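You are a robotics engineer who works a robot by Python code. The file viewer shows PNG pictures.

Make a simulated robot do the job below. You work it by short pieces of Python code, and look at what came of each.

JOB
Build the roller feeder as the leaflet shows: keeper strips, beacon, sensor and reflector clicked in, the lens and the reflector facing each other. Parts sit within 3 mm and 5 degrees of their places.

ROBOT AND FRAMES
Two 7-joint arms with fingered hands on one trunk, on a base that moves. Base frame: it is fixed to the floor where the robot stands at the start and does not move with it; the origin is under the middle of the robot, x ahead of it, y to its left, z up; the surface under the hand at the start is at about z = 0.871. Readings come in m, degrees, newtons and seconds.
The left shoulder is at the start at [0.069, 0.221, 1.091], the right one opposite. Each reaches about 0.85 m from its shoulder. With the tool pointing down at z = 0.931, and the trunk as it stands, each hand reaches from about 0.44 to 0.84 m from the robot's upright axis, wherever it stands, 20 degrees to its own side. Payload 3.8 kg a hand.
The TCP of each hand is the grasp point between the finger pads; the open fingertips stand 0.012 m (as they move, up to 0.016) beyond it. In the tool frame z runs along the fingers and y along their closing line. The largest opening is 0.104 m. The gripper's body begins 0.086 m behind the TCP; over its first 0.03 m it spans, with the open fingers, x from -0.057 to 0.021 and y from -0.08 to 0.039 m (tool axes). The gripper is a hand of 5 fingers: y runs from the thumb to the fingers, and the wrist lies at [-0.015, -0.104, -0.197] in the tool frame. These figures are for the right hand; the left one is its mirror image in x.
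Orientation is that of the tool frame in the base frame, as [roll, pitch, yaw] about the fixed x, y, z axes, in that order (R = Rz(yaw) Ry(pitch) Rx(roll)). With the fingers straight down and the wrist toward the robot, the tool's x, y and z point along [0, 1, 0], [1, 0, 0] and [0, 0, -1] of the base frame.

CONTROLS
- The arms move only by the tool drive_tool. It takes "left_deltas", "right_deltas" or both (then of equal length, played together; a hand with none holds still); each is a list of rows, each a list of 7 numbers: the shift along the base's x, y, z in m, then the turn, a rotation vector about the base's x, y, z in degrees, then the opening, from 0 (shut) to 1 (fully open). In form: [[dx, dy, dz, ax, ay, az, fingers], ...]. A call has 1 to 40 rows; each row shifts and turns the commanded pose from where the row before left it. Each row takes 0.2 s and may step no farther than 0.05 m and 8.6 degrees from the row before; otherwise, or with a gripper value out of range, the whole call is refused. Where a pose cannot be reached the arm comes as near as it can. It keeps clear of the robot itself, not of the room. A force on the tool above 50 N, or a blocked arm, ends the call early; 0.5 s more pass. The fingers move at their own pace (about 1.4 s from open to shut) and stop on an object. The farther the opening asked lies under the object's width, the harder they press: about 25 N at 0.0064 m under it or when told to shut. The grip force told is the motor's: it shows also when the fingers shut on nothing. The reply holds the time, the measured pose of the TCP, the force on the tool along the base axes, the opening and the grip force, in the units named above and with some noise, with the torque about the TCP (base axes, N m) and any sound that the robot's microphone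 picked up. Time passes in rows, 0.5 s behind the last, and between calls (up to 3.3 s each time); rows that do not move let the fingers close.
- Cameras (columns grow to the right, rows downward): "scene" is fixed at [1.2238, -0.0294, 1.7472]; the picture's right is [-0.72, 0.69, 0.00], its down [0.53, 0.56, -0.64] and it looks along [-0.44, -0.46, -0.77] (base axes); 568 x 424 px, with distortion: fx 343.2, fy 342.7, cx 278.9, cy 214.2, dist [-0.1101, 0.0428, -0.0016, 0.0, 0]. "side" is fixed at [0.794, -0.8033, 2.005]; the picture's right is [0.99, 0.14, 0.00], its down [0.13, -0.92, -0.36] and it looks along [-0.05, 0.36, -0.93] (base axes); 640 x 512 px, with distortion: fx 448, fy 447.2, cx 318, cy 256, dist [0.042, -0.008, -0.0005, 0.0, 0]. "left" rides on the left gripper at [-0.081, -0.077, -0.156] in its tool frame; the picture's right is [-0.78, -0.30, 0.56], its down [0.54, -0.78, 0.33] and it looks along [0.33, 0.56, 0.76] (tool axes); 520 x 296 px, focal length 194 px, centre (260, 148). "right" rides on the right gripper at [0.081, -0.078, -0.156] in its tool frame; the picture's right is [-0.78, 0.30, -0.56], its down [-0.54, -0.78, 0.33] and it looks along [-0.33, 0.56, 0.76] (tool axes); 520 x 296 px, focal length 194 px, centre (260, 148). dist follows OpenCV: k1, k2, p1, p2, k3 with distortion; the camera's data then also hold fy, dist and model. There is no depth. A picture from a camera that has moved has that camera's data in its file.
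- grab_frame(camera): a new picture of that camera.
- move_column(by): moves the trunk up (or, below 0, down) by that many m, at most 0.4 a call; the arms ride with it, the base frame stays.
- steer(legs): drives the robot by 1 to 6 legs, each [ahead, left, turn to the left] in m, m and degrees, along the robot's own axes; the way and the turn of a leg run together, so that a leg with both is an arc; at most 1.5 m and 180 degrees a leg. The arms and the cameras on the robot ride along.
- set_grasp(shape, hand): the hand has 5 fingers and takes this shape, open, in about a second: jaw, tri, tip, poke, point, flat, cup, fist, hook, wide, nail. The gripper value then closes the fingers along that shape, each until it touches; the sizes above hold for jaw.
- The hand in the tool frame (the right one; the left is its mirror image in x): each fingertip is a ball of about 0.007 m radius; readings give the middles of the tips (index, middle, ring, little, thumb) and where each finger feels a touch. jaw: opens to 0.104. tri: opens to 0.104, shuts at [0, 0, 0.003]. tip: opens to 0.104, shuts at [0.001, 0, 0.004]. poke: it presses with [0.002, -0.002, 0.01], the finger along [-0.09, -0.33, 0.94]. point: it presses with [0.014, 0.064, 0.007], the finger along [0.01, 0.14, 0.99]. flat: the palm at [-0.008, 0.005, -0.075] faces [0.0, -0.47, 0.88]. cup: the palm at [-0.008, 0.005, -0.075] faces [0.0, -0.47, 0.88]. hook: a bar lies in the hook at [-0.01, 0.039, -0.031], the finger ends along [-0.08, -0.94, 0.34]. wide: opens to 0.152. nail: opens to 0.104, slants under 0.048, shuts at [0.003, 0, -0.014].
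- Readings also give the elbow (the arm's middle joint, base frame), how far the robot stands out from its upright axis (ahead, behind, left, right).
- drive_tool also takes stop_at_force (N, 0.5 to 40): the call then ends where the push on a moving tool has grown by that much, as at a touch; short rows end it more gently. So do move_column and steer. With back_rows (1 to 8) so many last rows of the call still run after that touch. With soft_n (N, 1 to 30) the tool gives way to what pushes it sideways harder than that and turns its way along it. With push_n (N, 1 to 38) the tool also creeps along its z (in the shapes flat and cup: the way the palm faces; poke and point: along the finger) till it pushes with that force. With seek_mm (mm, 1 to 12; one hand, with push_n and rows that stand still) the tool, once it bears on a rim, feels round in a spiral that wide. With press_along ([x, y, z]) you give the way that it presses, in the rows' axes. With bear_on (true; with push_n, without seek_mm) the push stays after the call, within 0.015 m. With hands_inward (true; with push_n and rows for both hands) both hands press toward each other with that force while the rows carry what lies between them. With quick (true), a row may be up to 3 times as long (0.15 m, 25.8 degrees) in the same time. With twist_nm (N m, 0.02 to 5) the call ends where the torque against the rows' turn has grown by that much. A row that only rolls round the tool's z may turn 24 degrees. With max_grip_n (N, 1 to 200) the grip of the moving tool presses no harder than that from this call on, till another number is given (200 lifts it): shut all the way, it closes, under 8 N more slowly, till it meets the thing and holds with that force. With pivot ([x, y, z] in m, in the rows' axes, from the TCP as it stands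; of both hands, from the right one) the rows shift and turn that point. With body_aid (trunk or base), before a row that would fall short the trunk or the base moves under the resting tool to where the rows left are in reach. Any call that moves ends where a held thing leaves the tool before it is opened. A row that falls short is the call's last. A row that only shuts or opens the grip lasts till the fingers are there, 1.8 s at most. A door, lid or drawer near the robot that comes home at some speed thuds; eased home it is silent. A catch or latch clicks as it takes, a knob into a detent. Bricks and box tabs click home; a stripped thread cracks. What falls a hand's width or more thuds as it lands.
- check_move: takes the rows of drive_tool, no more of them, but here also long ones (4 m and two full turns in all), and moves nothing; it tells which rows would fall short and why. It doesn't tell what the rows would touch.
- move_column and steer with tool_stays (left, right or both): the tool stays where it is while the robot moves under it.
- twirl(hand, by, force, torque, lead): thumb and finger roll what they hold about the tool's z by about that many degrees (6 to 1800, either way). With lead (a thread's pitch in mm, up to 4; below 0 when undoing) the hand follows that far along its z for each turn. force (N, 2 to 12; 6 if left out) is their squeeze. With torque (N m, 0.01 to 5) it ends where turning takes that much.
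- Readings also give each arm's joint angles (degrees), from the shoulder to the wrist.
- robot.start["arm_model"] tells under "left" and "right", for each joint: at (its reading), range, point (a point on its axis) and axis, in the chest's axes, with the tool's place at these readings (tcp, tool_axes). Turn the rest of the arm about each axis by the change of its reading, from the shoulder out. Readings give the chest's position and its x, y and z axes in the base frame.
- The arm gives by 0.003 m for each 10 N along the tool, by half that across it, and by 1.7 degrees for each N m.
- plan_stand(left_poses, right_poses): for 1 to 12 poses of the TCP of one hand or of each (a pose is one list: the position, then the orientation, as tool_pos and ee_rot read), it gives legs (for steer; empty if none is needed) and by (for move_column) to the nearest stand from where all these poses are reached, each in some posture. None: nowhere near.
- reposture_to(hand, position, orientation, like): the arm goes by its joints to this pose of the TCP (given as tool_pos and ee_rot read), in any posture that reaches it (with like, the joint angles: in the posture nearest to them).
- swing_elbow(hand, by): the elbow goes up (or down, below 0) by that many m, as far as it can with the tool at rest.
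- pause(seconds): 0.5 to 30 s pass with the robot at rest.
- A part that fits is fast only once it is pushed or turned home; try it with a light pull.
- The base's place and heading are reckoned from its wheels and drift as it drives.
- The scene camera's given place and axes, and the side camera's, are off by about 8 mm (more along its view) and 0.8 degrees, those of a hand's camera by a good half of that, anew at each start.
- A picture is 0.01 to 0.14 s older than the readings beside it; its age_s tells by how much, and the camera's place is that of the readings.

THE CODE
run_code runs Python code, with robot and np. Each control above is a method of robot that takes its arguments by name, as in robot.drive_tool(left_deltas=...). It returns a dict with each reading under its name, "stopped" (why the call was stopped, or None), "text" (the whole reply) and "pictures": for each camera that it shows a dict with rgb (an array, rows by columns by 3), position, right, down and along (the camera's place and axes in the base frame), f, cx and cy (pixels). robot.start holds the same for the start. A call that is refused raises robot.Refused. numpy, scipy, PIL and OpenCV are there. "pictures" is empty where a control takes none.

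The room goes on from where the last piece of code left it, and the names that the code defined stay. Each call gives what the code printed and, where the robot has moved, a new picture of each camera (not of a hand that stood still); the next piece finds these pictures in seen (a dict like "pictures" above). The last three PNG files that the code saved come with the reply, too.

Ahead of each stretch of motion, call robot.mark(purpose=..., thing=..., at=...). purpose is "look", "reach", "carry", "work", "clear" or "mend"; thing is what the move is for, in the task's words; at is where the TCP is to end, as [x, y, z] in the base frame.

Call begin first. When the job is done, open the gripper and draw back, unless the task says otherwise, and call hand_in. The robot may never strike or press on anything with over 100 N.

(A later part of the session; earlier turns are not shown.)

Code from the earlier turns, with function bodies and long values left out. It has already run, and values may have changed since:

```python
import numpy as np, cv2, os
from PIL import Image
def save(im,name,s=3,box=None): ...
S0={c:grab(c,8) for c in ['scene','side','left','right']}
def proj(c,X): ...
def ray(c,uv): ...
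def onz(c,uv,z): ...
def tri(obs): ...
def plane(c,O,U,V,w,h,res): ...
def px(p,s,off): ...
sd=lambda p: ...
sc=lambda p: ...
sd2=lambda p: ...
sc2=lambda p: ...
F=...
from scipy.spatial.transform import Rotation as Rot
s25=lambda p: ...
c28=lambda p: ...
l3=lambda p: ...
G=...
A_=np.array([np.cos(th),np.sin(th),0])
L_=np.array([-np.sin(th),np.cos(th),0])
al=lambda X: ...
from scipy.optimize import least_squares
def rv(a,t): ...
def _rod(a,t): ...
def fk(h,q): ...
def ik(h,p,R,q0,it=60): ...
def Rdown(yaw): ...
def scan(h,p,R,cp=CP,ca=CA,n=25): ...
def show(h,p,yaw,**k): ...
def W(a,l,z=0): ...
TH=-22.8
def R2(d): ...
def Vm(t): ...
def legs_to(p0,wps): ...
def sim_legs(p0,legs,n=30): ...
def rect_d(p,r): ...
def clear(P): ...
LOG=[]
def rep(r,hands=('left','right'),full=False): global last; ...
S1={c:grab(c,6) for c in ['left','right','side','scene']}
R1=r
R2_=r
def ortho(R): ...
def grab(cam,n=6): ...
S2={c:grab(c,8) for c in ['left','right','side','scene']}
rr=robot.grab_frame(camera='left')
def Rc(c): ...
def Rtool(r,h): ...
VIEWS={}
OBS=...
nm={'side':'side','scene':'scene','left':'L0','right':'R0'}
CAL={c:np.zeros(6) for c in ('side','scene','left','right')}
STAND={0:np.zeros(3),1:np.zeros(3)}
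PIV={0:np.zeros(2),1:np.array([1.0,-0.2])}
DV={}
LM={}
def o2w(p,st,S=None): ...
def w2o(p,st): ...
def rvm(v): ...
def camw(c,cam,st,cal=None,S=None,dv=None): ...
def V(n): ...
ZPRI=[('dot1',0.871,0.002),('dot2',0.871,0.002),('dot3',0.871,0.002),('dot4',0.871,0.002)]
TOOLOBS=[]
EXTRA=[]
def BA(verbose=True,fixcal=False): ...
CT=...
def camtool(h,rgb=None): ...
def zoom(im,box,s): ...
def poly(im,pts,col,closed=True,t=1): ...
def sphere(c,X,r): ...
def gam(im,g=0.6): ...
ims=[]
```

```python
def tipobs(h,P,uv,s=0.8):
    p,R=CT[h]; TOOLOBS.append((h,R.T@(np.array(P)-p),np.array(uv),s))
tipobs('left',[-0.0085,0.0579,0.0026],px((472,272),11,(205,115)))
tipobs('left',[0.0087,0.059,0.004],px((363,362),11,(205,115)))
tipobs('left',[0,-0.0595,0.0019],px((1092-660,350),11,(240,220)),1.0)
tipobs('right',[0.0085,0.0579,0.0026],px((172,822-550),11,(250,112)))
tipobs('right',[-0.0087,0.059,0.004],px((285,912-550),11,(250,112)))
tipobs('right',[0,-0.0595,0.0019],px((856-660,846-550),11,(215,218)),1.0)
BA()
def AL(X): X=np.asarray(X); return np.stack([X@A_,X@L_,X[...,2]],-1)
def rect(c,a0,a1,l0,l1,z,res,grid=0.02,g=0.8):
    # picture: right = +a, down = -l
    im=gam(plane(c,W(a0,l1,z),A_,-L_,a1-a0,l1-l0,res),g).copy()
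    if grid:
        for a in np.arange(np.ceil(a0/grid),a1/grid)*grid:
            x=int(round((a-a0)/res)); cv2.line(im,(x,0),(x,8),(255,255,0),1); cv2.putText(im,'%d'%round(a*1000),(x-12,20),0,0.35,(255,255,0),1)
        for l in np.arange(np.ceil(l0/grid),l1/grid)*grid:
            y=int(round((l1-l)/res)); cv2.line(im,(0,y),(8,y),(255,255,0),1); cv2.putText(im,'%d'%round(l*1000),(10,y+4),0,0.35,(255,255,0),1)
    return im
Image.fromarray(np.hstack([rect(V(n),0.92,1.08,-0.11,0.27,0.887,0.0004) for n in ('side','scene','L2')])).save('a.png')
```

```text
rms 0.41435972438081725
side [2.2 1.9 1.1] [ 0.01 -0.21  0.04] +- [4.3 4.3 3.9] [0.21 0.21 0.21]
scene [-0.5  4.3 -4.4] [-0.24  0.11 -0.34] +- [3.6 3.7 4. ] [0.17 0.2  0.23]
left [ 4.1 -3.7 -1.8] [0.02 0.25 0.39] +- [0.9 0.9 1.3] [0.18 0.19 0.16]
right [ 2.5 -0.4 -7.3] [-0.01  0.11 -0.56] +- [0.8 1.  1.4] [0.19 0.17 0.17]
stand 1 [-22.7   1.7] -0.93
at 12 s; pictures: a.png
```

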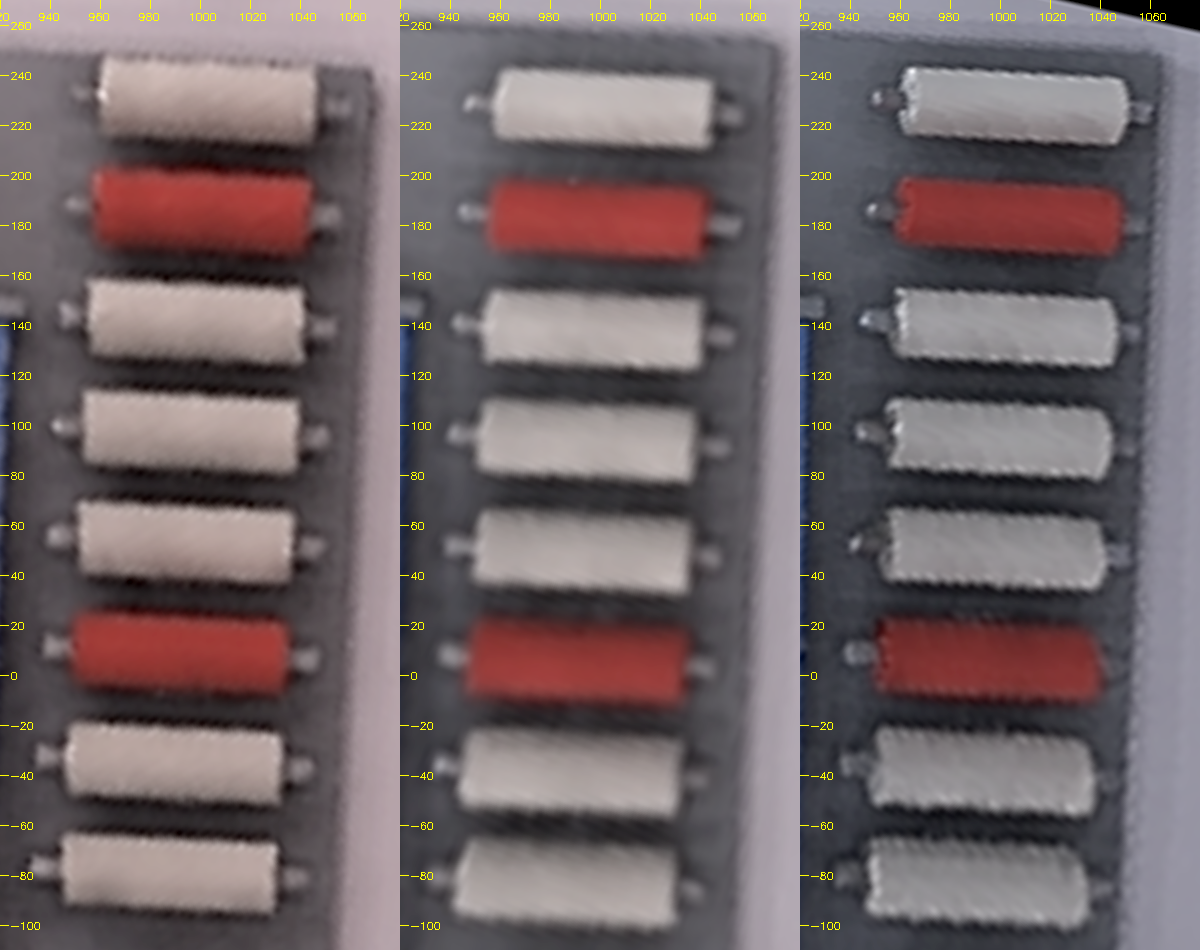

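```python
ST=1
def Rz(d): return _rod(np.array([0,0,1.]),np.radians(d))
def tpose(a,l,z,yaw,Rx=None):
    "table pose -> odom pose"
    R=Rdown(yaw+TH)
    if Rx is not None: R=R@Rx
    return w2o(W(a,l,z),ST), Rz(-np.degrees(STAND[ST][2]))@R
def cur(h): return np.array(last[h+'_tool_pos']),Rtool(last,h)
def curT(h):
    p,R=cur(h); y=R[:,1]
    return np.r_[AL(o2w(p,ST)),np.degrees(np.arctan2(y[1],y[0])+STAND[ST][2])-TH]
OPEN={'left':1.0,'right':1.0}
def chaikin(P,rad=0.05):
    P=[np.array(p,float) for p in P]; out=[P[0]]
    for i in range(1,len(P)-1):
        a,b,c=P[i-1],P[i],P[i+1]; la,lc=np.linalg.norm(b-a),np.linalg.norm(c-b)
        if la<1e-6 or lc<1e-6: continue
        ra=min(rad,la*(0.5 if i>1 else 0.6)); rc=min(rad,lc*(0.5 if i<len(P)-2 else 0.6))
        s=b+(a-b)/la*ra; e=b+(c-b)/lc*rc
        for t in np.linspace(0,1,12): out.append((1-t)**2*s+2*t*(1-t)*b+t*t*e)
    out.append(P[-1]); return np.array(out)
def ease(n,k=2.5):
    t=np.arange(n)+.5; v=np.minimum(1,np.minimum(t,n-t)/k+0.08); return np.r_[0,np.cumsum(v)/v.sum()]
def sstep(u,a,b):
    t=np.clip((u-a)/(b-a),0,1); return 0.5*t+0.5*t*t*(3-2*t)
def mkrows(h,pts,R1=None,w=None,n=None,step=0.042,rspan=(0,1),wspan=(0,1),rad=0.06,start=None,rotvec=None):
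    p0,R0=cur(h) if start is None else start
    C=chaikin([p0]+list(pts),rad); s=np.r_[0,np.cumsum(np.linalg.norm(np.diff(C,axis=0),axis=1))]
    rvv=np.zeros(3) if R1 is None else Rot.from_matrix(R1@R0.T).as_rotvec(degrees=True)
    if rotvec is not None: rvv=np.array(rotvec,float)
    w0=OPEN[h]; w1=w0 if w is None else w
    N=n or 2
    while True:
        u=ease(N); P=np.stack([np.interp(u*s[-1],s,C[:,i]) for i in range(3)],1)
        dP=np.diff(P,axis=0); dr=np.diff(sstep(u,*rspan))[:,None]*rvv
        if n or (np.linalg.norm(dP,axis=1).max()<=step and np.linalg.norm(dr,axis=1).max()<=8.0): break
        N+=1
    ww=w0+(w1-w0)*sstep(u[1:],*wspan)
    return np.c_[dP,dr,np.clip(ww,0,1)]
def plan(**hs):
    n=max(len(mkrows(h,**k)) for h,k in hs.items())
    return {h:mkrows(h,**dict(k,n=n)) for h,k in hs.items()}
def chk(rows):
    t=robot.check_move(**{h+'_deltas':v.tolist() for h,v in rows.items()})['text']
    t='\n'.join(x for x in t.split('\n') if 'fingertips at' not in x); print(len(next(iter(rows.values()))),'rows:',t); return 'fall short' not in t
def go(rows,check=True,show=True,**kw):
    rows={h:np.asarray(v,float) for h,v in rows.items()}
    if check and not chk(rows): print('NOT RUN'); return None
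    r=robot.drive_tool(**{h+'_deltas':v.tolist() for h,v in rows.items()},**kw)
    for h,v in rows.items(): OPEN[h]=float(v[-1,6])
    rep(r,hands=list(rows) if show else [])
    if show:
        for h in rows: print('  table',h,np.round(curT(h),4))
    return r
print(curT('left'),curT('right'))
p,R=tpose(0.993,0.008,0.985,-93)
robot.mark(purpose='reach',thing='red roller',at=list(p-[0,0,0.09]))
r=go(plan(left=dict(pts=[p+[0,0,0.06],p],R1=R,w=0.31)))
print(r['left_fingertips'])
```

```text
[  0.9542   0.1282   1.2105 -89.231 ] [  0.5608   0.2301   1.1844 -89.231 ]
9 rows: every row is in reach
t=14.7 stopped=None
 left: p=[0.9421, -0.3785, 0.9855] rot=[179.7, -0.1, -24.6] F=[0.0, -0.4, 0.4] T=[0.0, 0.01, 0.0] w=0.0321 g=0.1 q=[87.5, 14.0, -83.7, 75.0, 50.0, -73.0, 61.2] el=[1.32, -0.2123, 1.1711]
 left joints allow a turn about the tool's z of: [90.0, -60.0]
  table left [  0.9905   0.0087   0.9855 -92.7315]
[[-0.0081, 0.0221, 0.0044], [0.0081, 0.0209, 0.0024], [0.0249, -0.0073, -0.0563], [0.0361, -0.0079, -0.0621], [-0.0011, -0.0211, 0.0016]]
at 15 s; pictures: scene, left, side
```

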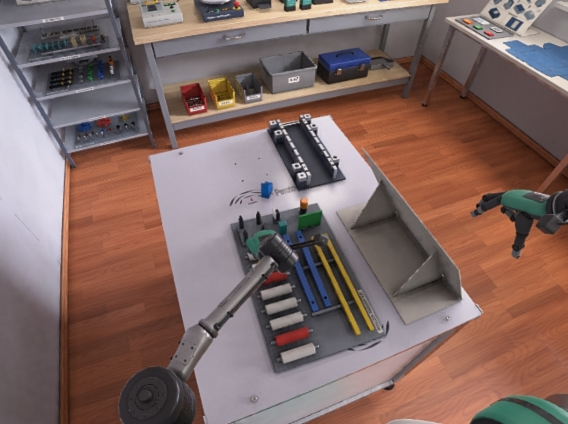

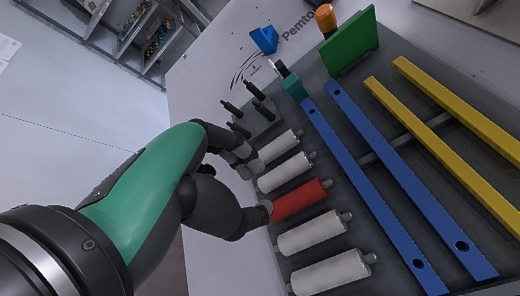

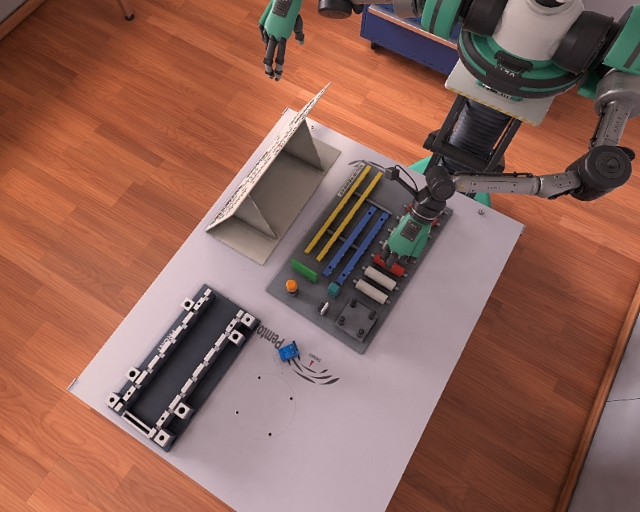

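```python
S3={c:grab(c,6) for c in ['left','right']}; R3=r
VIEWS['L3']=(S3['left'],'left',1)
im,f=zoom(gam(S3['left']['rgb'],0.7),(180,90,400,296),7)
c=camtool('left')
for X in np.array(r['left_fingertips'])[[0,1,4]]: poly(im,f(sphere(c,X,0.007)),(255,255,0))
Image.fromarray(im).save('a.png')
im,f=zoom(gam(S3['left']['rgb'],0.7),(205,0,425,150),7)
Image.fromarray(im).save('b.png')
```

```text
at 15 s; pictures: a.png, b.png
```

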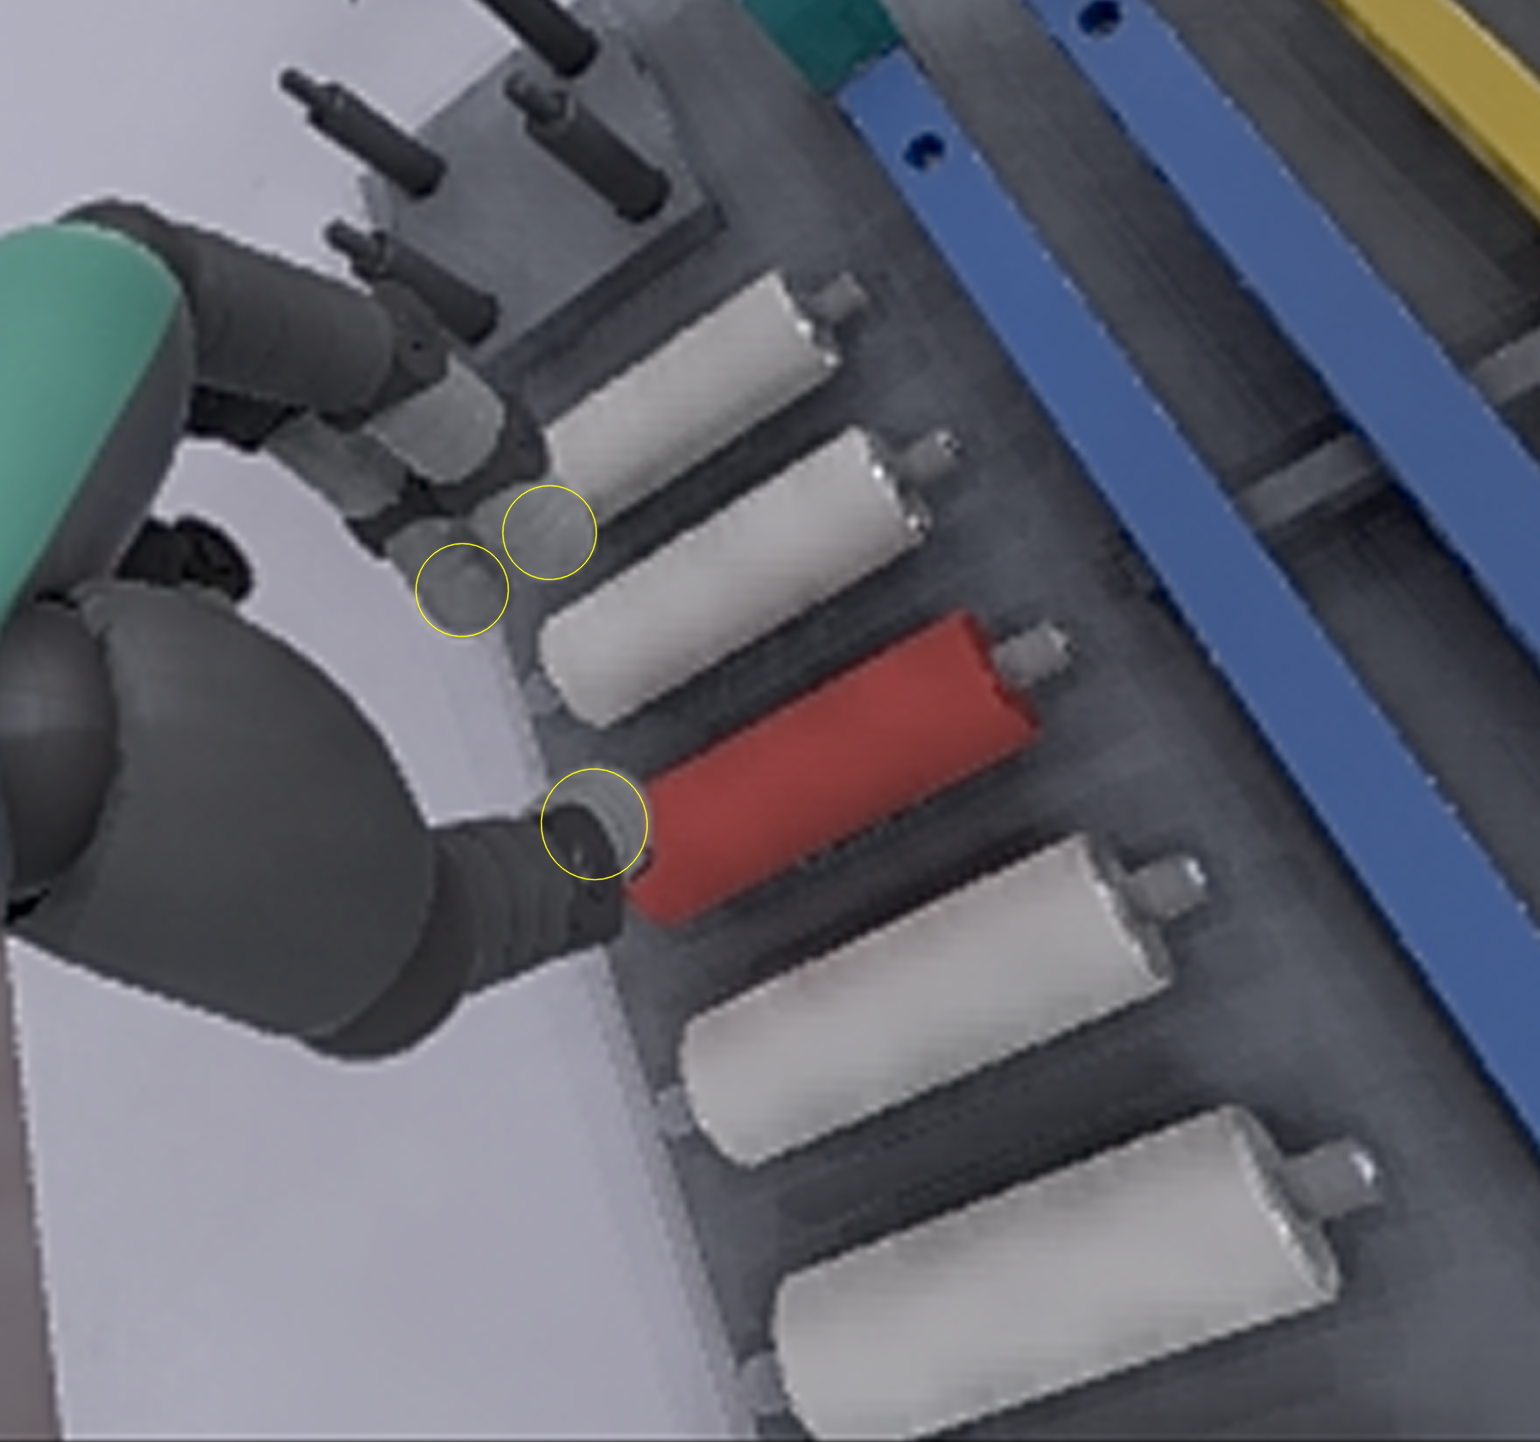

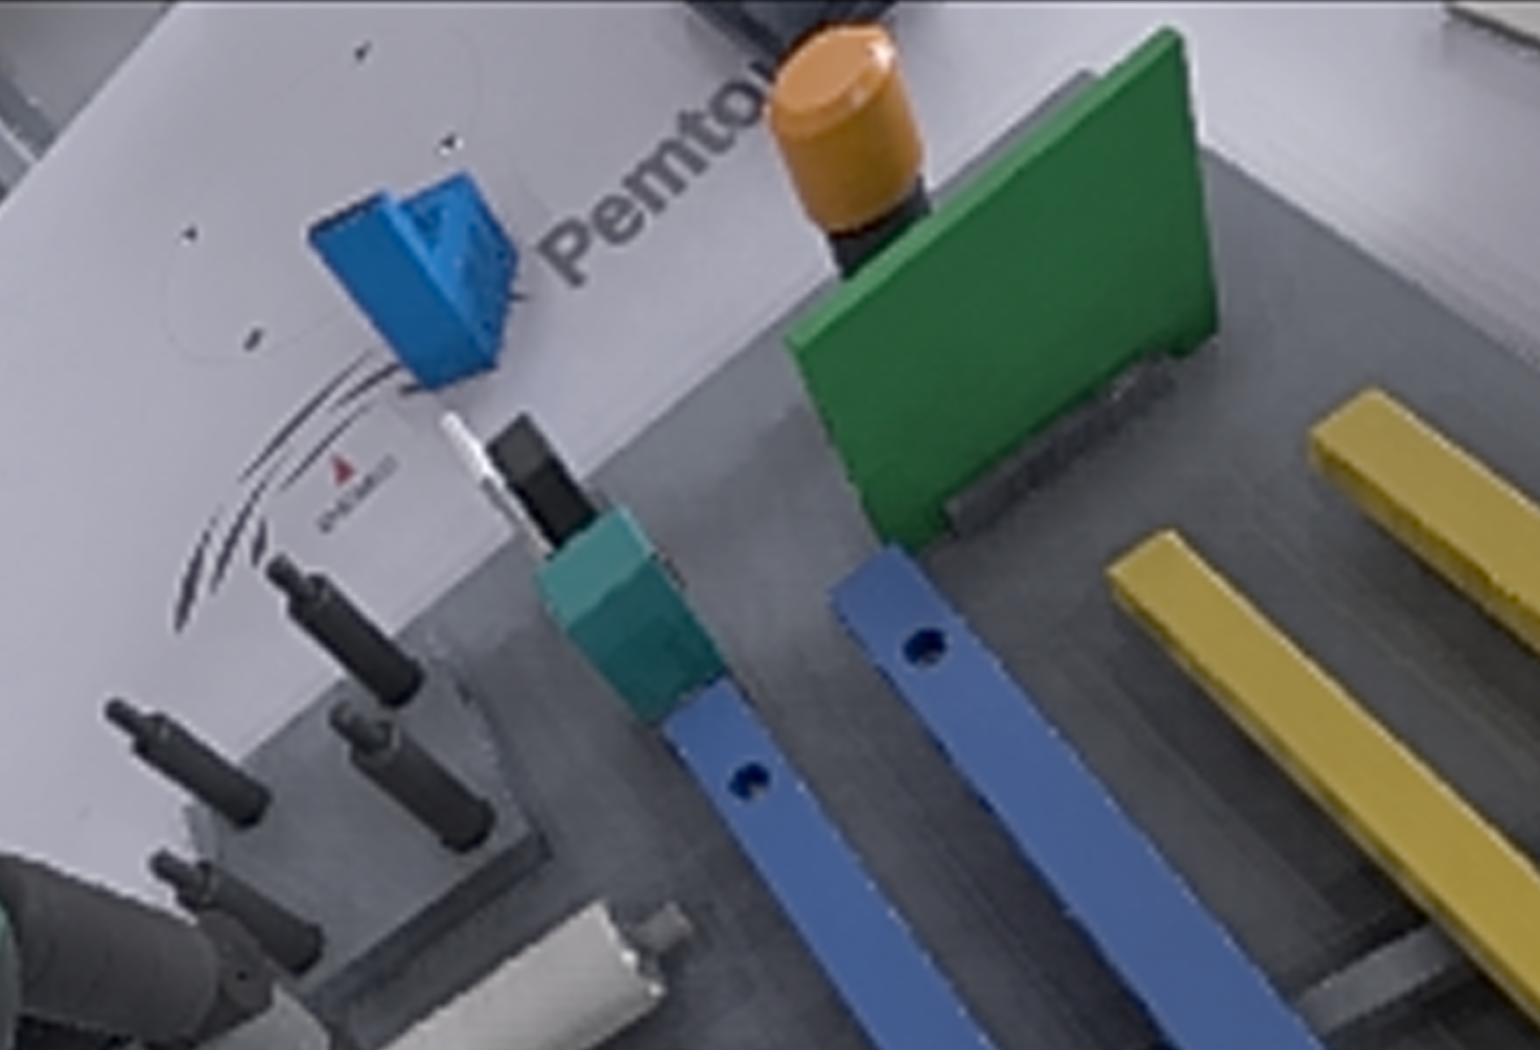

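```python
z7=lambda p:px(p,7,(180,90)); z7b=lambda p:px(p,7,(205,0))
def onx(c,uv,x):
    d=ray(c,uv)[0]; return c['position']+d*(x-c['position'][0])/d[0]
c=camtool('left')
for n,p,x in (('index PIP hub',(415,345),-0.016),('index DIP hub',(515,440),-0.015),('index DIP mid',(490,465),-0.0085),('index tip',(550,533),-0.0085),('thumb DIP hub',(580,857),-0.008),('thumb tip',(595,823),0),('thumb IP mid',(440,905),0),('thumb IP mid2',(520,890),0)):
    print(n,onx(c,z7(p),x))
from scipy.ndimage import map_coordinates
def samp(c,uv):
    im=c.get('f32',c['rgb']); uv=np.asarray(uv); sh=uv.shape[:-1]; q=uv.reshape(-1,2).T[::-1]
    return np.stack([map_coordinates(im[...,k].astype(np.float32),q,order=1,mode='nearest') for k in range(3)],-1).reshape(sh+(3,))
def hole(c,X,r,ro=None,search=0.004):
    "centre of a dark round hole on a level face; returns uv, quality"
    ro=ro or r*1.6; X=np.array(X,float); res=r/8
    g=np.arange(-int((ro+search)/res),int((ro+search)/res)+1)*res; u,v=np.meshgrid(g,g)
    P=X+u[...,None]*A_+v[...,None]*L_; uv=proj(c,P.reshape(-1,3)).reshape(u.shape+(2,))
    h,w=c['rgb'].shape[:2]
    if uv[...,0].min()<0 or uv[...,1].min()<0 or uv[...,0].max()>w-1 or uv[...,1].max()>h-1: return None,0
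    I=samp(c,uv).mean(-1).astype(np.float32); k=int(ro/res); rr=np.hypot(*np.meshgrid(np.arange(-k,k+1),np.arange(-k,k+1)))*res
    m=(rr<=ro).astype(np.float32); T=np.clip((rr-r)/(0.5*r)+.5,0,1).astype(np.float32)
    M=cv2.matchTemplate(I,T,cv2.TM_CCOEFF_NORMED,mask=m); M[~np.isfinite(M)]=-1
    j,i=np.unravel_index(M.argmax(),M.shape)
    if i in(0,M.shape[1]-1) or j in(0,M.shape[0]-1): return None,0
    sp=lambda a,b,d:0.5*(a-d)/(a-2*b+d)
    du=g[i+k]+res*sp(*M[j,i-1:i+2]); dv=g[j+k]+res*sp(*M[j-1:j+2,i])
    return proj(c,X+du*A_+dv*L_)[0],float(M.max())
def addobs(view,k,uv,s):
    OBS[:]=[o for o in OBS if not(o[0]==view and o[1]==k)]; OBS.append((view,k,np.array(uv,float),s))
for k in ('r1a','r1b','r2a','r2b'):
    for n in ('side','scene','L2','R2','L3'):
        uv,q=hole(V(n),LM[k],0.0037,0.0062)
        if uv is not None:
            print(k,n,np.round(uv-proj(V(n),LM[k])[0],2),round(q,2))
            if q>0.7: addobs(n,k,uv,0.25)
for k,p in dict(dot1=(448,142),dot2=(362,50),dot3=(190,233),dot4=(254,338),K1R=(1343,410),K2R=(1140,549),beacTop=(830,75),sensTop=(594,559)).items(): addobs('L3',k,z7b(p),0.5 if 'Top' not in k else 0.8)
for X,p in zip(np.array(r['left_fingertips'])[[0,1,4]],[(549,533),(461,588),(596,820)]): tipobs('left',X,z7(p),1.0)
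BA()
```

```text
index PIP hub [-0.016   0.0365 -0.0308]
index DIP hub [-0.015   0.0292 -0.01  ]
index DIP mid [-0.0085  0.03   -0.0073]
index tip [-0.0085  0.0215  0.0037]
thumb DIP hub [-0.008  -0.0304 -0.0169]
thumb tip [ 0.     -0.0203  0.004 ]
thumb IP mid [ 0.     -0.0336 -0.0347]
thumb IP mid2 [ 0.     -0.0309 -0.0187]
r1a side [-0.19  0.19] 0.94
r1a scene [-0.07 -0.01] 0.94
r1a L2 [0.26 0.08] 0.93
r1a R2 [ 0.2  -0.07] 0.95
r1a L3 [-1.19  0.55] 0.96
r1b side [0.06 0.06] 0.94
r1b scene [0.07 0.01] 0.94
r1b L2 [-0.02  0.22] 0.94
r1b R2 [0.12 0.02] 0.91
r1b L3 [0.41 1.17] 0.96
r2a side [-0.1   0.16] 0.94
r2a scene [0.02 0.09] 0.94
r2a L2 [0.08 0.17] 0.96
r2a R2 [-0.05 -0.08] 0.95
r2a L3 [-0.55  0.6 ] 0.96
r2b side [-0.02  0.29] 0.95
r2b scene [0.3  0.19] 0.9
r2b L2 [ 0.18 -0.03] 0.92
r2b R2 [0.25 0.23] 0.93
r2b L3 [0.71 1.16] 0.96
rms 0.4218427115314146
side [2.9 2.  1.7] [ 0.02 -0.24  0.  ] +- [4.3 4.2 3.3] [0.2 0.2 0.2]
scene [-0.4  4.  -5. ] [-0.27  0.11 -0.37] +- [3.5 3.5 3.2] [0.16 0.2  0.22]
left [ 4.  -4.4 -2.6] [-0.14  0.24  0.38] +- [0.7 0.7 1.1] [0.15 0.16 0.15]
right [ 2.3 -0.3 -7.4] [ 0.    0.13 -0.7 ] +- [0.8 1.  1.4] [0.18 0.16 0.15]
stand 1 [-23.2   1.5] -0.91
at 15 s; pictures: none, as the robot has not moved
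```

```python
from scipy.ndimage import gaussian_filter1d
CH={'lum':np.array([1,1,1])/3.,'red':np.array([1,-.5,-.5]),'yel':np.array([.5,.5,-1]),'blue':np.array([-.7,-.3,1]),'green':np.array([-.5,1,-.5]),'orange':np.array([1,0,-1.]),'teal':np.array([-1,.5,.5])}
def edge(c,uv,nrm,ch='lum',half=3.0,sign=-1,tan=1.5):
    "offset along nrm (px) of the strongest step; sign=-1: channel falls along nrm"
    t=np.arange(-half-1.5,half+1.51,0.125); tg=np.stack([-nrm[:,1],nrm[:,0]],1); pr=0
    for s in np.linspace(-tan,tan,5):
        pr=pr+samp(c,uv[:,None]+t[None,:,None]*nrm[:,None]+s*tg[:,None])@CH[ch]/5
    g=gaussian_filter1d(pr,5,axis=1,order=1,mode='nearest')*8; g=np.abs(g) if sign==0 else g*sign
    gm=np.where(np.abs(t)<=half,g,-1e9); j=gm.argmax(1); i=np.arange(len(j))
    a,b,d=g[i,j-1],g[i,j],g[i,j+1]; off=t[j]+0.125*np.clip(0.5*(a-d)/np.minimum(a-2*b+d,-1e-9),-1,1)
    h,w=c['rgb'].shape[:2]; ok=(np.abs(t[j])<half-.1)&(uv[:,0]>3)&(uv[:,0]<w-4)&(uv[:,1]>3)&(uv[:,1]<h-4)
    return off,np.where(ok,b,0)
def cyl_pts(c,C,ax,R,Lh,ns=9):
    "silhouette points of the mantle and of the far rim, with outward 3D directions"
    ax=ax/np.linalg.norm(ax); d=c['position']-C; sg=np.sign(d@ax); d=d-(d@ax)*ax; D=np.linalg.norm(d); e1=d/D; e2=np.cross(ax,e1)
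    ph=np.arccos(R/D); P=[];T=[];O=[]
    for s in(1,-1):
        o=np.cos(ph)*e1+s*np.sin(ph)*e2
        for u in np.linspace(-.8,.8,ns): P.append(C+o*R+ax*u*Lh);T.append(ax);O.append(o)
    for s in (-sg,sg):
        for a in (-.9,-.65,-.4,.4,.65,.9):
            o=np.cos(a)*e1+np.sin(a)*e2; P.append(C+o*R+ax*s*Lh);T.append(np.cross(ax,o));O.append(ax*s)
    return np.array(P),np.array(T),np.array(O)
def n2d(c,P,T,O):
    uv=proj(c,P); t=proj(c,P+1e-4*T)-uv; n=np.stack([-t[:,1],t[:,0]],1); n/=np.linalg.norm(n,axis=1,keepdims=True)
    o=proj(c,P+1e-4*O)-uv; return uv,n*np.sign((n*o).sum(1))[:,None]
def fit_edges(model,x0,sig,views,ch,half=(4,2.5,2),minq=4,masks=None,sign=-1,draw=None,es=0.35):
    "model(c,x)->(P,T,O). returns x, sd, rms"
    x0=np.array(x0,float); sig=np.array(sig,float); x=x0.copy()
    for hf in half:
        M=[]
        for i,c in enumerate(views):
            uv,n=n2d(c,*model(c,x)); off,q=edge(c,uv,n,ch,hf,sign); ok=q>minq
            if masks and masks[i] is not None: ok&=masks[i](uv)
            M.append((c,uv+n*off[:,None],n,ok))
        def res(z):
            xx=x0+z*sig; return np.concatenate([(((proj(c,model(c,xx)[0])-e)*n).sum(1)/es)[ok] for c,e,n,ok in M]+[z])
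        s=least_squares(res,(x-x0)/sig,loss='cauchy',f_scale=2.0); x=x0+s.x*sig
    sd=np.sqrt(np.diag(np.linalg.inv(s.jac.T@s.jac)))*sig; rr=s.fun[:-len(x)]*es
    if draw is not None: draw.extend([(c,e[ok],proj(c,model(c,x)[0])) for c,e,n,ok in M])
    return x,sd,(round(float(np.median(np.abs(rr))),2) if len(rr) else -1,len(rr))
def hdir(deg): return np.cos(np.radians(deg))*A_+np.sin(np.radians(deg))*L_
def roller_model(c,x): return cyl_pts(c,W(*x[:3]),hdir(x[3]),x[4],x[5])
ROL={}
vs=[V(n) for n in ('side','scene','L2','L3')]
for i in range(8):
    x0=[0.9875+0.0023*i,-0.080+0.044*i,0.889,-3,0.014,0.043]
    x,sd,q=fit_edges(roller_model,x0,[.004,.004,.004,2,.002,.003],vs,'red' if i in(2,6) else 'lum')
    ROL[i+1]=x; print(i+1,x,np.round(sd[:3]*1e3,2),q)
for n in ('L2','L3','side','scene'):
    x,sd,q=fit_edges(roller_model,ROL[3],[.004,.004,.00001,2,.002,.003],[V(n)],'red'); print(n,x,q)
```

```text
1 [ 0.9879 -0.08    0.89   -2.7858  0.013   0.0422] [0.17 0.16 0.27] (0.12, 114)
2 [ 0.99   -0.0361  0.89   -3.0303  0.0131  0.042 ] [0.13 0.14 0.27] (0.09, 120)
3 [ 0.992   0.0079  0.8899 -2.8057  0.0128  0.0425] [0.16 0.12 0.33] (0.17, 117)
4 [ 0.9945  0.052   0.8898 -2.8798  0.0131  0.0417] [0.13 0.09 0.31] (0.12, 120)
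5 [ 0.9963  0.0962  0.89   -2.7801  0.0131  0.0419] [0.13 0.07 0.31] (0.11, 114)
6 [ 0.9987  0.14    0.8898 -2.7647  0.013   0.0423] [0.17 0.12 0.35] (0.12, 90)
7 [ 1.0007  0.1842  0.89   -2.9814  0.0127  0.0424] [0.2  0.12 0.38] (0.15, 90)
8 [ 1.0028  0.2282  0.8887 -2.9638  0.013   0.0425] [0.19 0.11 0.39] (0.17, 90)
L2 [ 0.9909  0.0078  0.8899 -3.1342  0.013   0.0429] (0.07, 30)
L3 [ 0.9915  0.008   0.8899 -2.7611  0.013   0.0422] (0.06, 27)
side [ 0.9926  0.0082  0.8899 -2.7926  0.0126  0.042 ] (0.02, 30)
scene [ 0.993   0.0072  0.8899 -2.996   0.0125  0.0427] (0.05, 30)
at 15 s; pictures: none, as the robot has not moved
```

```python
def tool_from_cam(cw,h):
    ct=camtool(h); R=Rc(cw)@Rc(ct).T; return cw['position']-R@ct['position'],R
def showT(p,R,t=''):
    y=R[:,1]; z=R[:,2]; print(t,'a,l,z',np.round(AL(p),4),'yaw',round(np.degrees(np.arctan2(y[1],y[0]))-TH,2),'lean a,l',np.round(np.degrees([z@A_,z@L_]),2))
def delta(pw,Rw,pt,Rt):
    "world poses -> shift and rotvec(deg) in odom axes"
    Q=Rz(-np.degrees(STAND[ST][2])); return Q@(pt-pw),Q@Rot.from_matrix(Rt@Rw.T).as_rotvec(degrees=True)
def rel(h,dp,dr=None,w=None,via=(),**k):
    p,R=cur(h); return dict(pts=[p+np.array(v) for v in via]+[p+dp],rotvec=np.zeros(3) if dr is None else dr,w=w,**k)
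pw,Rw=tool_from_cam(V('L3'),'left'); showT(pw,Rw,'vis'); print(curT('left'))
x=ROL[3]
dp,dr=delta(pw,Rw,W(x[0],x[1],0.916),Rdown(-92.87+TH)); print(dp,dr)
r=go(plan(left=rel('left',dp,dr,step=0.025)))
S4=grab('left',5); VIEWS['L4']=(S4,'left',1)
print(r['left_fingertips'])
```

```text
vis a,l,z [0.9912 0.008  0.9859] yaw -92.68 lean a,l [ 0.18 -0.14]
[  0.9902   0.0083   0.9855 -92.7093]
[ 0.0007 -0.0004 -0.0699] [ 0.1951  0.1186 -0.189 ]
4 rows: every row is in reach
t=16.0 stopped=None
 left: p=[0.9438, -0.3797, 0.914] rot=[179.9, 0.3, -25.2] F=[0.5, 0.8, 0.2] T=[0.0, -0.01, 0.0] w=0.0312 g=0.0 q=[81.4, 13.4, -87.1, 72.2, 45.3, -66.1, 63.3] el=[1.3188, -0.2062, 1.1411]
 left joints allow a turn about the tool's z of: [80.0, -60.0]
  table left [  0.9923   0.0078   0.914  -93.3083]
[[-0.008, 0.0221, 0.0041], [0.0095, 0.0233, 0.0036], [0.0249, -0.0073, -0.055], [0.0371, -0.0078, -0.0622], [-0.0002, -0.0242, 0.0041]]
at 16 s; pictures: scene, left, side
```

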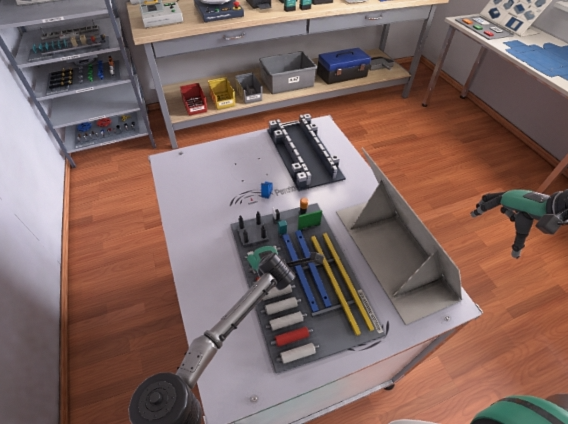

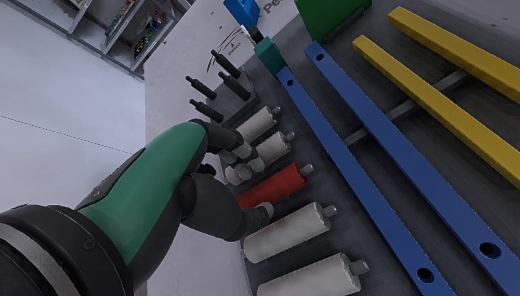

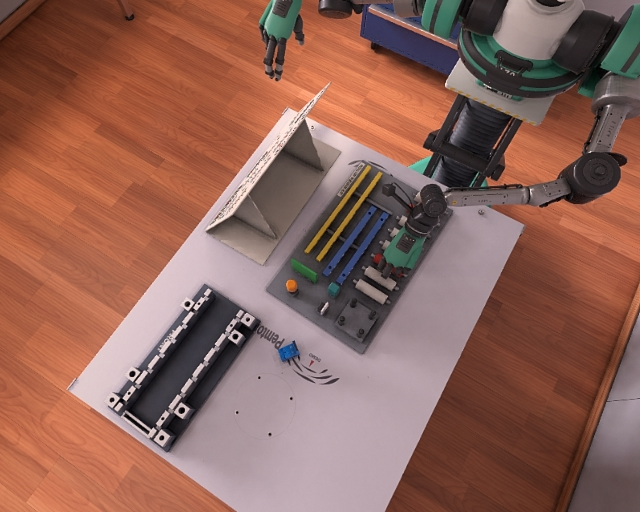

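```python
for k in ('r1a','r1b','r2a','r2b'):
    uv,q=hole(V('L4'),LM[k],0.0037,0.0062)
    if uv is not None:
        print(k,np.round(uv-proj(V('L4'),LM[k])[0],2),round(q,2))
        if q>0.7: addobs('L4',k,uv,0.3)
BA()
c=V('L4')
for i in (2,3,4,5):
    x,sd,q=fit_edges(roller_model,ROL[i],[.004,.004,.00001,2,.0005,.0005],[c],'red' if i==3 else 'lum'); print(i,x-ROL[i],q)
pw,Rw=tool_from_cam(c,'left'); showT(pw,Rw,'vis')
def draw_cyl(im,f,c,C,ax,R,Lh,col=(0,255,255)):
    ax=ax/np.linalg.norm(ax); e1=np.cross(ax,[0.01,0.02,1]) if abs(ax[2])<.9 else np.cross(ax,[1,0,0]); e1/=np.linalg.norm(e1); e2=np.cross(ax,e1); t=np.linspace(0,2*np.pi,48)
    pts=np.vstack([f(proj(c,C+s*Lh*ax+R*(np.outer(np.cos(t),e1)+np.outer(np.sin(t),e2)))) for s in(-1,1)])
    poly(im,cv2.convexHull(pts.astype(np.float32))[:,0],col)
im,f=zoom(gam(S4['rgb'],0.6),(200,110,350,270),6)
for i in (2,3,4): x=ROL[i]; draw_cyl(im,f,c,W(*x[:3]),hdir(x[3]),x[4],x[5])
for X in [[-0.0085,0.023,0.0035],[0.0085,0.023,0.0035],[0,-0.023,0.003]]: poly(im,f(sphere(camtool('left'),np.array(X),0.007)),(255,255,0))
Image.fromarray(im).save('a.png')
```

```text
r1b [-1.08  1.69] 0.94
r2b [-0.67  1.49] 0.95
rms 0.42482431012119015
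side [2.9 2.2 1. ] [ 0.03 -0.23 -0.01] +- [4.3 4.2 3.2] [0.2 0.2 0.2]
scene [-0.2  4.2 -6.1] [-0.29  0.08 -0.35] +- [3.5 3.5 3. ] [0.16 0.19 0.22]
left [ 4.3 -4.6 -2.9] [-0.17  0.17  0.4 ] +- [0.7 0.7 1.1] [0.14 0.15 0.15]
right [ 2.4 -0.3 -7.5] [ 0.02  0.11 -0.73] +- [0.8 1.  1.4] [0.18 0.16 0.15]
stand 1 [-23.2   1.8] -0.95
2 [ 0.0003  0.0004 -0.      0.1352  0.0002 -0.0005] (0.15, 25)
3 [ 0.0006  0.0001  0.     -0.1408  0.0001 -0.    ] (0.07, 20)
4 [ 0.      0.0003  0.     -0.0969  0.0001  0.0001] (0.07, 30)
5 [ 0.0002 -0.     -0.     -0.0465 -0.0002 -0.0002] (0.06, 16)
vis a,l,z [0.9923 0.008  0.9153] yaw -93.22 lean a,l [-0.23 -0.02]
at 16 s; pictures: a.png
```

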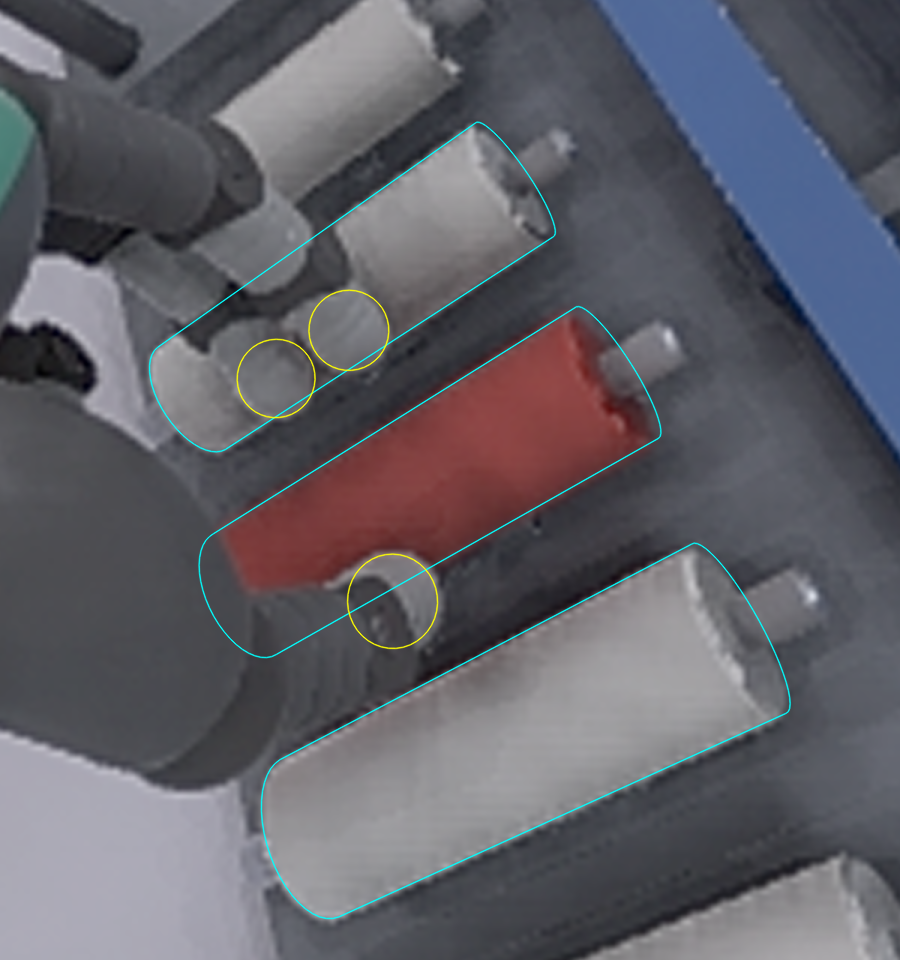

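```python
x=ROL[3]
dp,dr=delta(pw,Rw,W(x[0]+.0003,x[1]+.0002,0.8985),Rdown(-92.9+TH)); print(dp,dr)
rows=plan(left=rel('left',dp,dr*0.7,w=0.275,step=0.008,wspan=(0,0.3)))['left']
rows=np.vstack([rows,[0,0,0,0,0,0,0.275],[0,0,0,0,0,0,0]])
r=go({'left':rows},max_grip_n=10)
print(r['text'])
S5=grab('left',4); VIEWS['L5']=(S5,'left',1); c=V('L5')
im,f=zoom(gam(S5['rgb'],0.6),(200,110,350,270),6)
for i in (2,3,4): x=ROL[i]; draw_cyl(im,f,c,W(*x[:3]),hdir(x[3]),x[4],x[5])
Image.fromarray(im).save('a.png')
```

```text
[ 0.      0.0001 -0.0168] [-0.0662 -0.2236  0.3244]
6 rows: every row is in reach
t=17.9 stopped=None
 left: p=[0.9424, -0.3797, 0.9027] rot=[179.6, 0.0, -25.1] F=[0.5, 1.3, 6.9] T=[-0.13, 0.04, 0.0] w=0.0204 g=10.2 q=[80.2, 12.7, -87.6, 71.1, 43.8, -65.1, 63.7] el=[1.3169, -0.2057, 1.1373]
 left_mean force: [0.89, 1.16, 8.22]
 left_touch: [[-0.0085, 0.0098, 0.005], [0.0083, 0.0335, 0.0004], None, None, [0.0003, -0.014, 0.0047]]
 right_mean force: [0.17, -0.08, 0.34]
 left joints allow a turn about the tool's z of: [80.0, -60.0]
  table left [  0.9908   0.0076   0.9027 -93.2473]
clock: 17.9
left_tool_pos: [0.9424, -0.3797, 0.9027]
left_ee_rot: [179.6, 0.0, -25.1]
left_wrist_force: [0.5, 1.3, 6.9]
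left_mean force: [0.89, 1.16, 8.22]
left_wrist_torque: [-0.13, 0.04, 0.0]
left_width: 0.0204
left_grasp_force: 10.2
left_shape: tri
left_fingertips: [[-0.0085, 0.0151, 0.0038], [0.0088, 0.0139, 0.0025], [0.0247, -0.0075, -0.056], [0.0356, -0.0084, -0.0625], [0.0004, -0.0201, 0.0027]]
left_touch: [[-0.0085, 0.0098, 0.005], [0.0083, 0.0335, 0.0004], -, -, [0.0003, -0.014, 0.0047]]
left_joint angles: [80.2, 12.7, -87.6, 71.1, 43.8, -65.1, 63.7]
left_elbow: [1.3169, -0.2057, 1.1373]
right_tool_pos: [0.6252, -0.0113, 1.1839]
right_ee_rot: [-180.0, 0.1, -21.1]
right_wrist_force: [0.0, -0.5, 1.0]
right_mean force: [0.17, -0.08, 0.34]
right_wrist_torque: [0.01, 0.02, -0.04]
right_width: 0.1021
right_grasp_force: 0.0
right_shape: tri
right_fingertips: [[0.0083, 0.0577, 0.0026], [-0.0087, 0.0592, 0.0035], [-0.0255, -0.0073, -0.0546], [-0.0362, -0.0083, -0.0613], [0.001, -0.06, 0.0021]]
right_joint angles: [21.3, 66.6, 33.3, 112.7, 73.3, -108.2, 9.2]
right_elbow: [0.6969, 0.2798, 1.1188]
left joints allow a turn about the tool's z of: [80.0, -60.0]
trunk travel left (down, up): [-0.282, 0.174]
robot x, y, heading: [1.1918, 0.1822, -111.4]
stands out: [0.67, 0.356, 0.34, 0.562]
chest position: [1.1943, 0.1884, 1.2091]
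chest axes: [[-0.3598, -0.9295, -0.0808], [0.9326, -0.361, 0.0002], [-0.0293, -0.0753, 0.9967]]
at 18 s; pictures: scene, left, side, a.png
```

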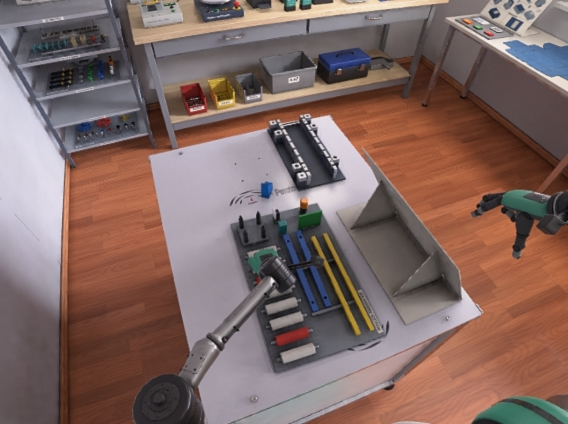

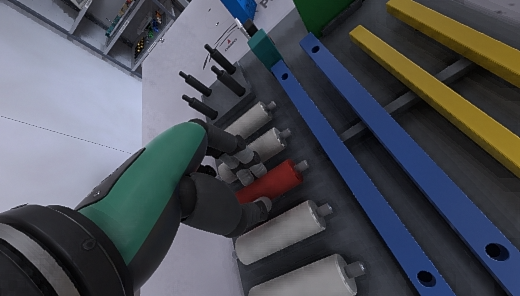

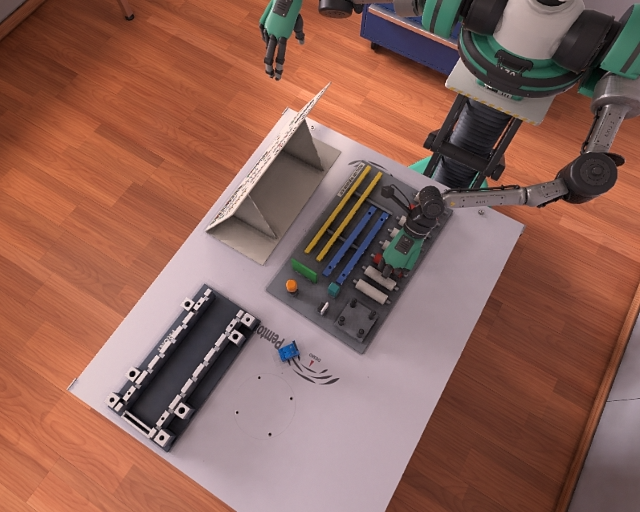

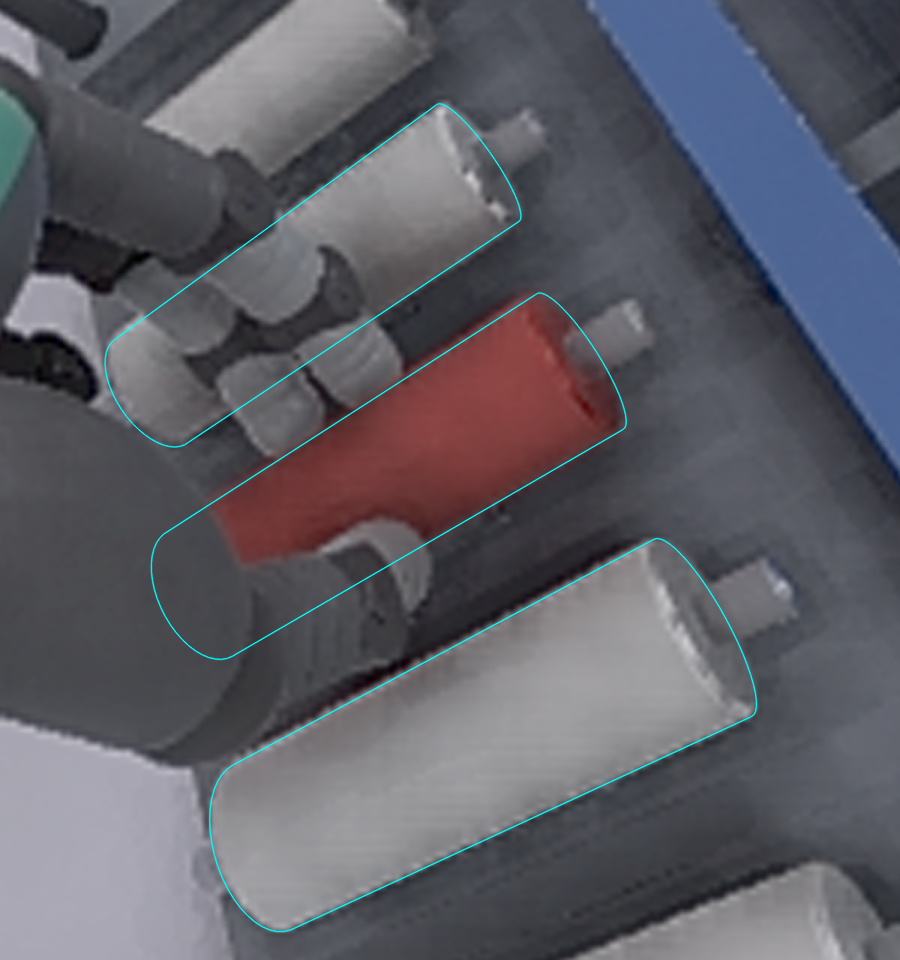

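```python
for k in ('r1a','r1b','r2a','r2b'):
    uv,q=hole(V('L5'),LM[k],0.0037,0.0062)
    if uv is not None:
        print(k,np.round(uv-proj(V('L5'),LM[k])[0],2),round(q,2))
        if q>0.7: addobs('L5',k,uv,0.3)
BA(False); c=V('L5')
for i in (1,2,3,4,5):
    x,sd,q=fit_edges(roller_model,ROL[i],[.004,.004,.00001,2,.0001,.0001],[c],'red' if i==3 else 'lum'); print(i,x-ROL[i],q)
pw,Rw=tool_from_cam(c,'left'); showT(pw,Rw,'vis')
im,f=zoom(gam(S5['rgb'],0.5),(205,120,295,235),12); ct=camtool('left')
for X in np.array(r['left_fingertips'])[[0,1,4]]: poly(im,f(sphere(ct,X,0.007)),(255,255,0))
for X in r['left_touch']:
    if X: poly(im,f(sphere(ct,np.array(X),0.0006)),(255,0,255),t=2)
for y in np.arange(-0.04,0.051,0.01): poly(im,f(proj(ct,[[-0.0085,y,-0.03],[-0.0085,y,0.02]])),(0,255,255) if abs(y)<1e-6 else (0,130,130))
for z in np.arange(-0.03,0.021,0.01): poly(im,f(proj(ct,[[-0.0085,-0.04,z],[-0.0085,0.05,z]])),(0,255,255) if abs(z)<1e-6 else (0,130,130))
Image.fromarray(im).save('a.png')
```

```text
r1b [ 0.84 -1.7 ] 0.93
r2b [ 0.77 -1.45] 0.93
1 [ 0.0005 -0.0005  0.      0.0939  0.      0.    ] (0.07, 19)
2 [-0.0005  0.0004 -0.     -1.1521  0.     -0.    ] (0.18, 25)
3 [ 0.0011 -0.0001  0.      0.0429  0.     -0.    ] (0.15, 17)
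4 [ 0.0001 -0.0001  0.      0.0039  0.0001  0.    ] (0.09, 30)
5 [ 0.0004 -0.0001 -0.     -0.2141 -0.     -0.    ] (0.07, 16)
vis a,l,z [0.9915 0.0083 0.9038] yaw -93.3 lean a,l [ 0.06 -0.23]
at 18 s; pictures: a.png
```

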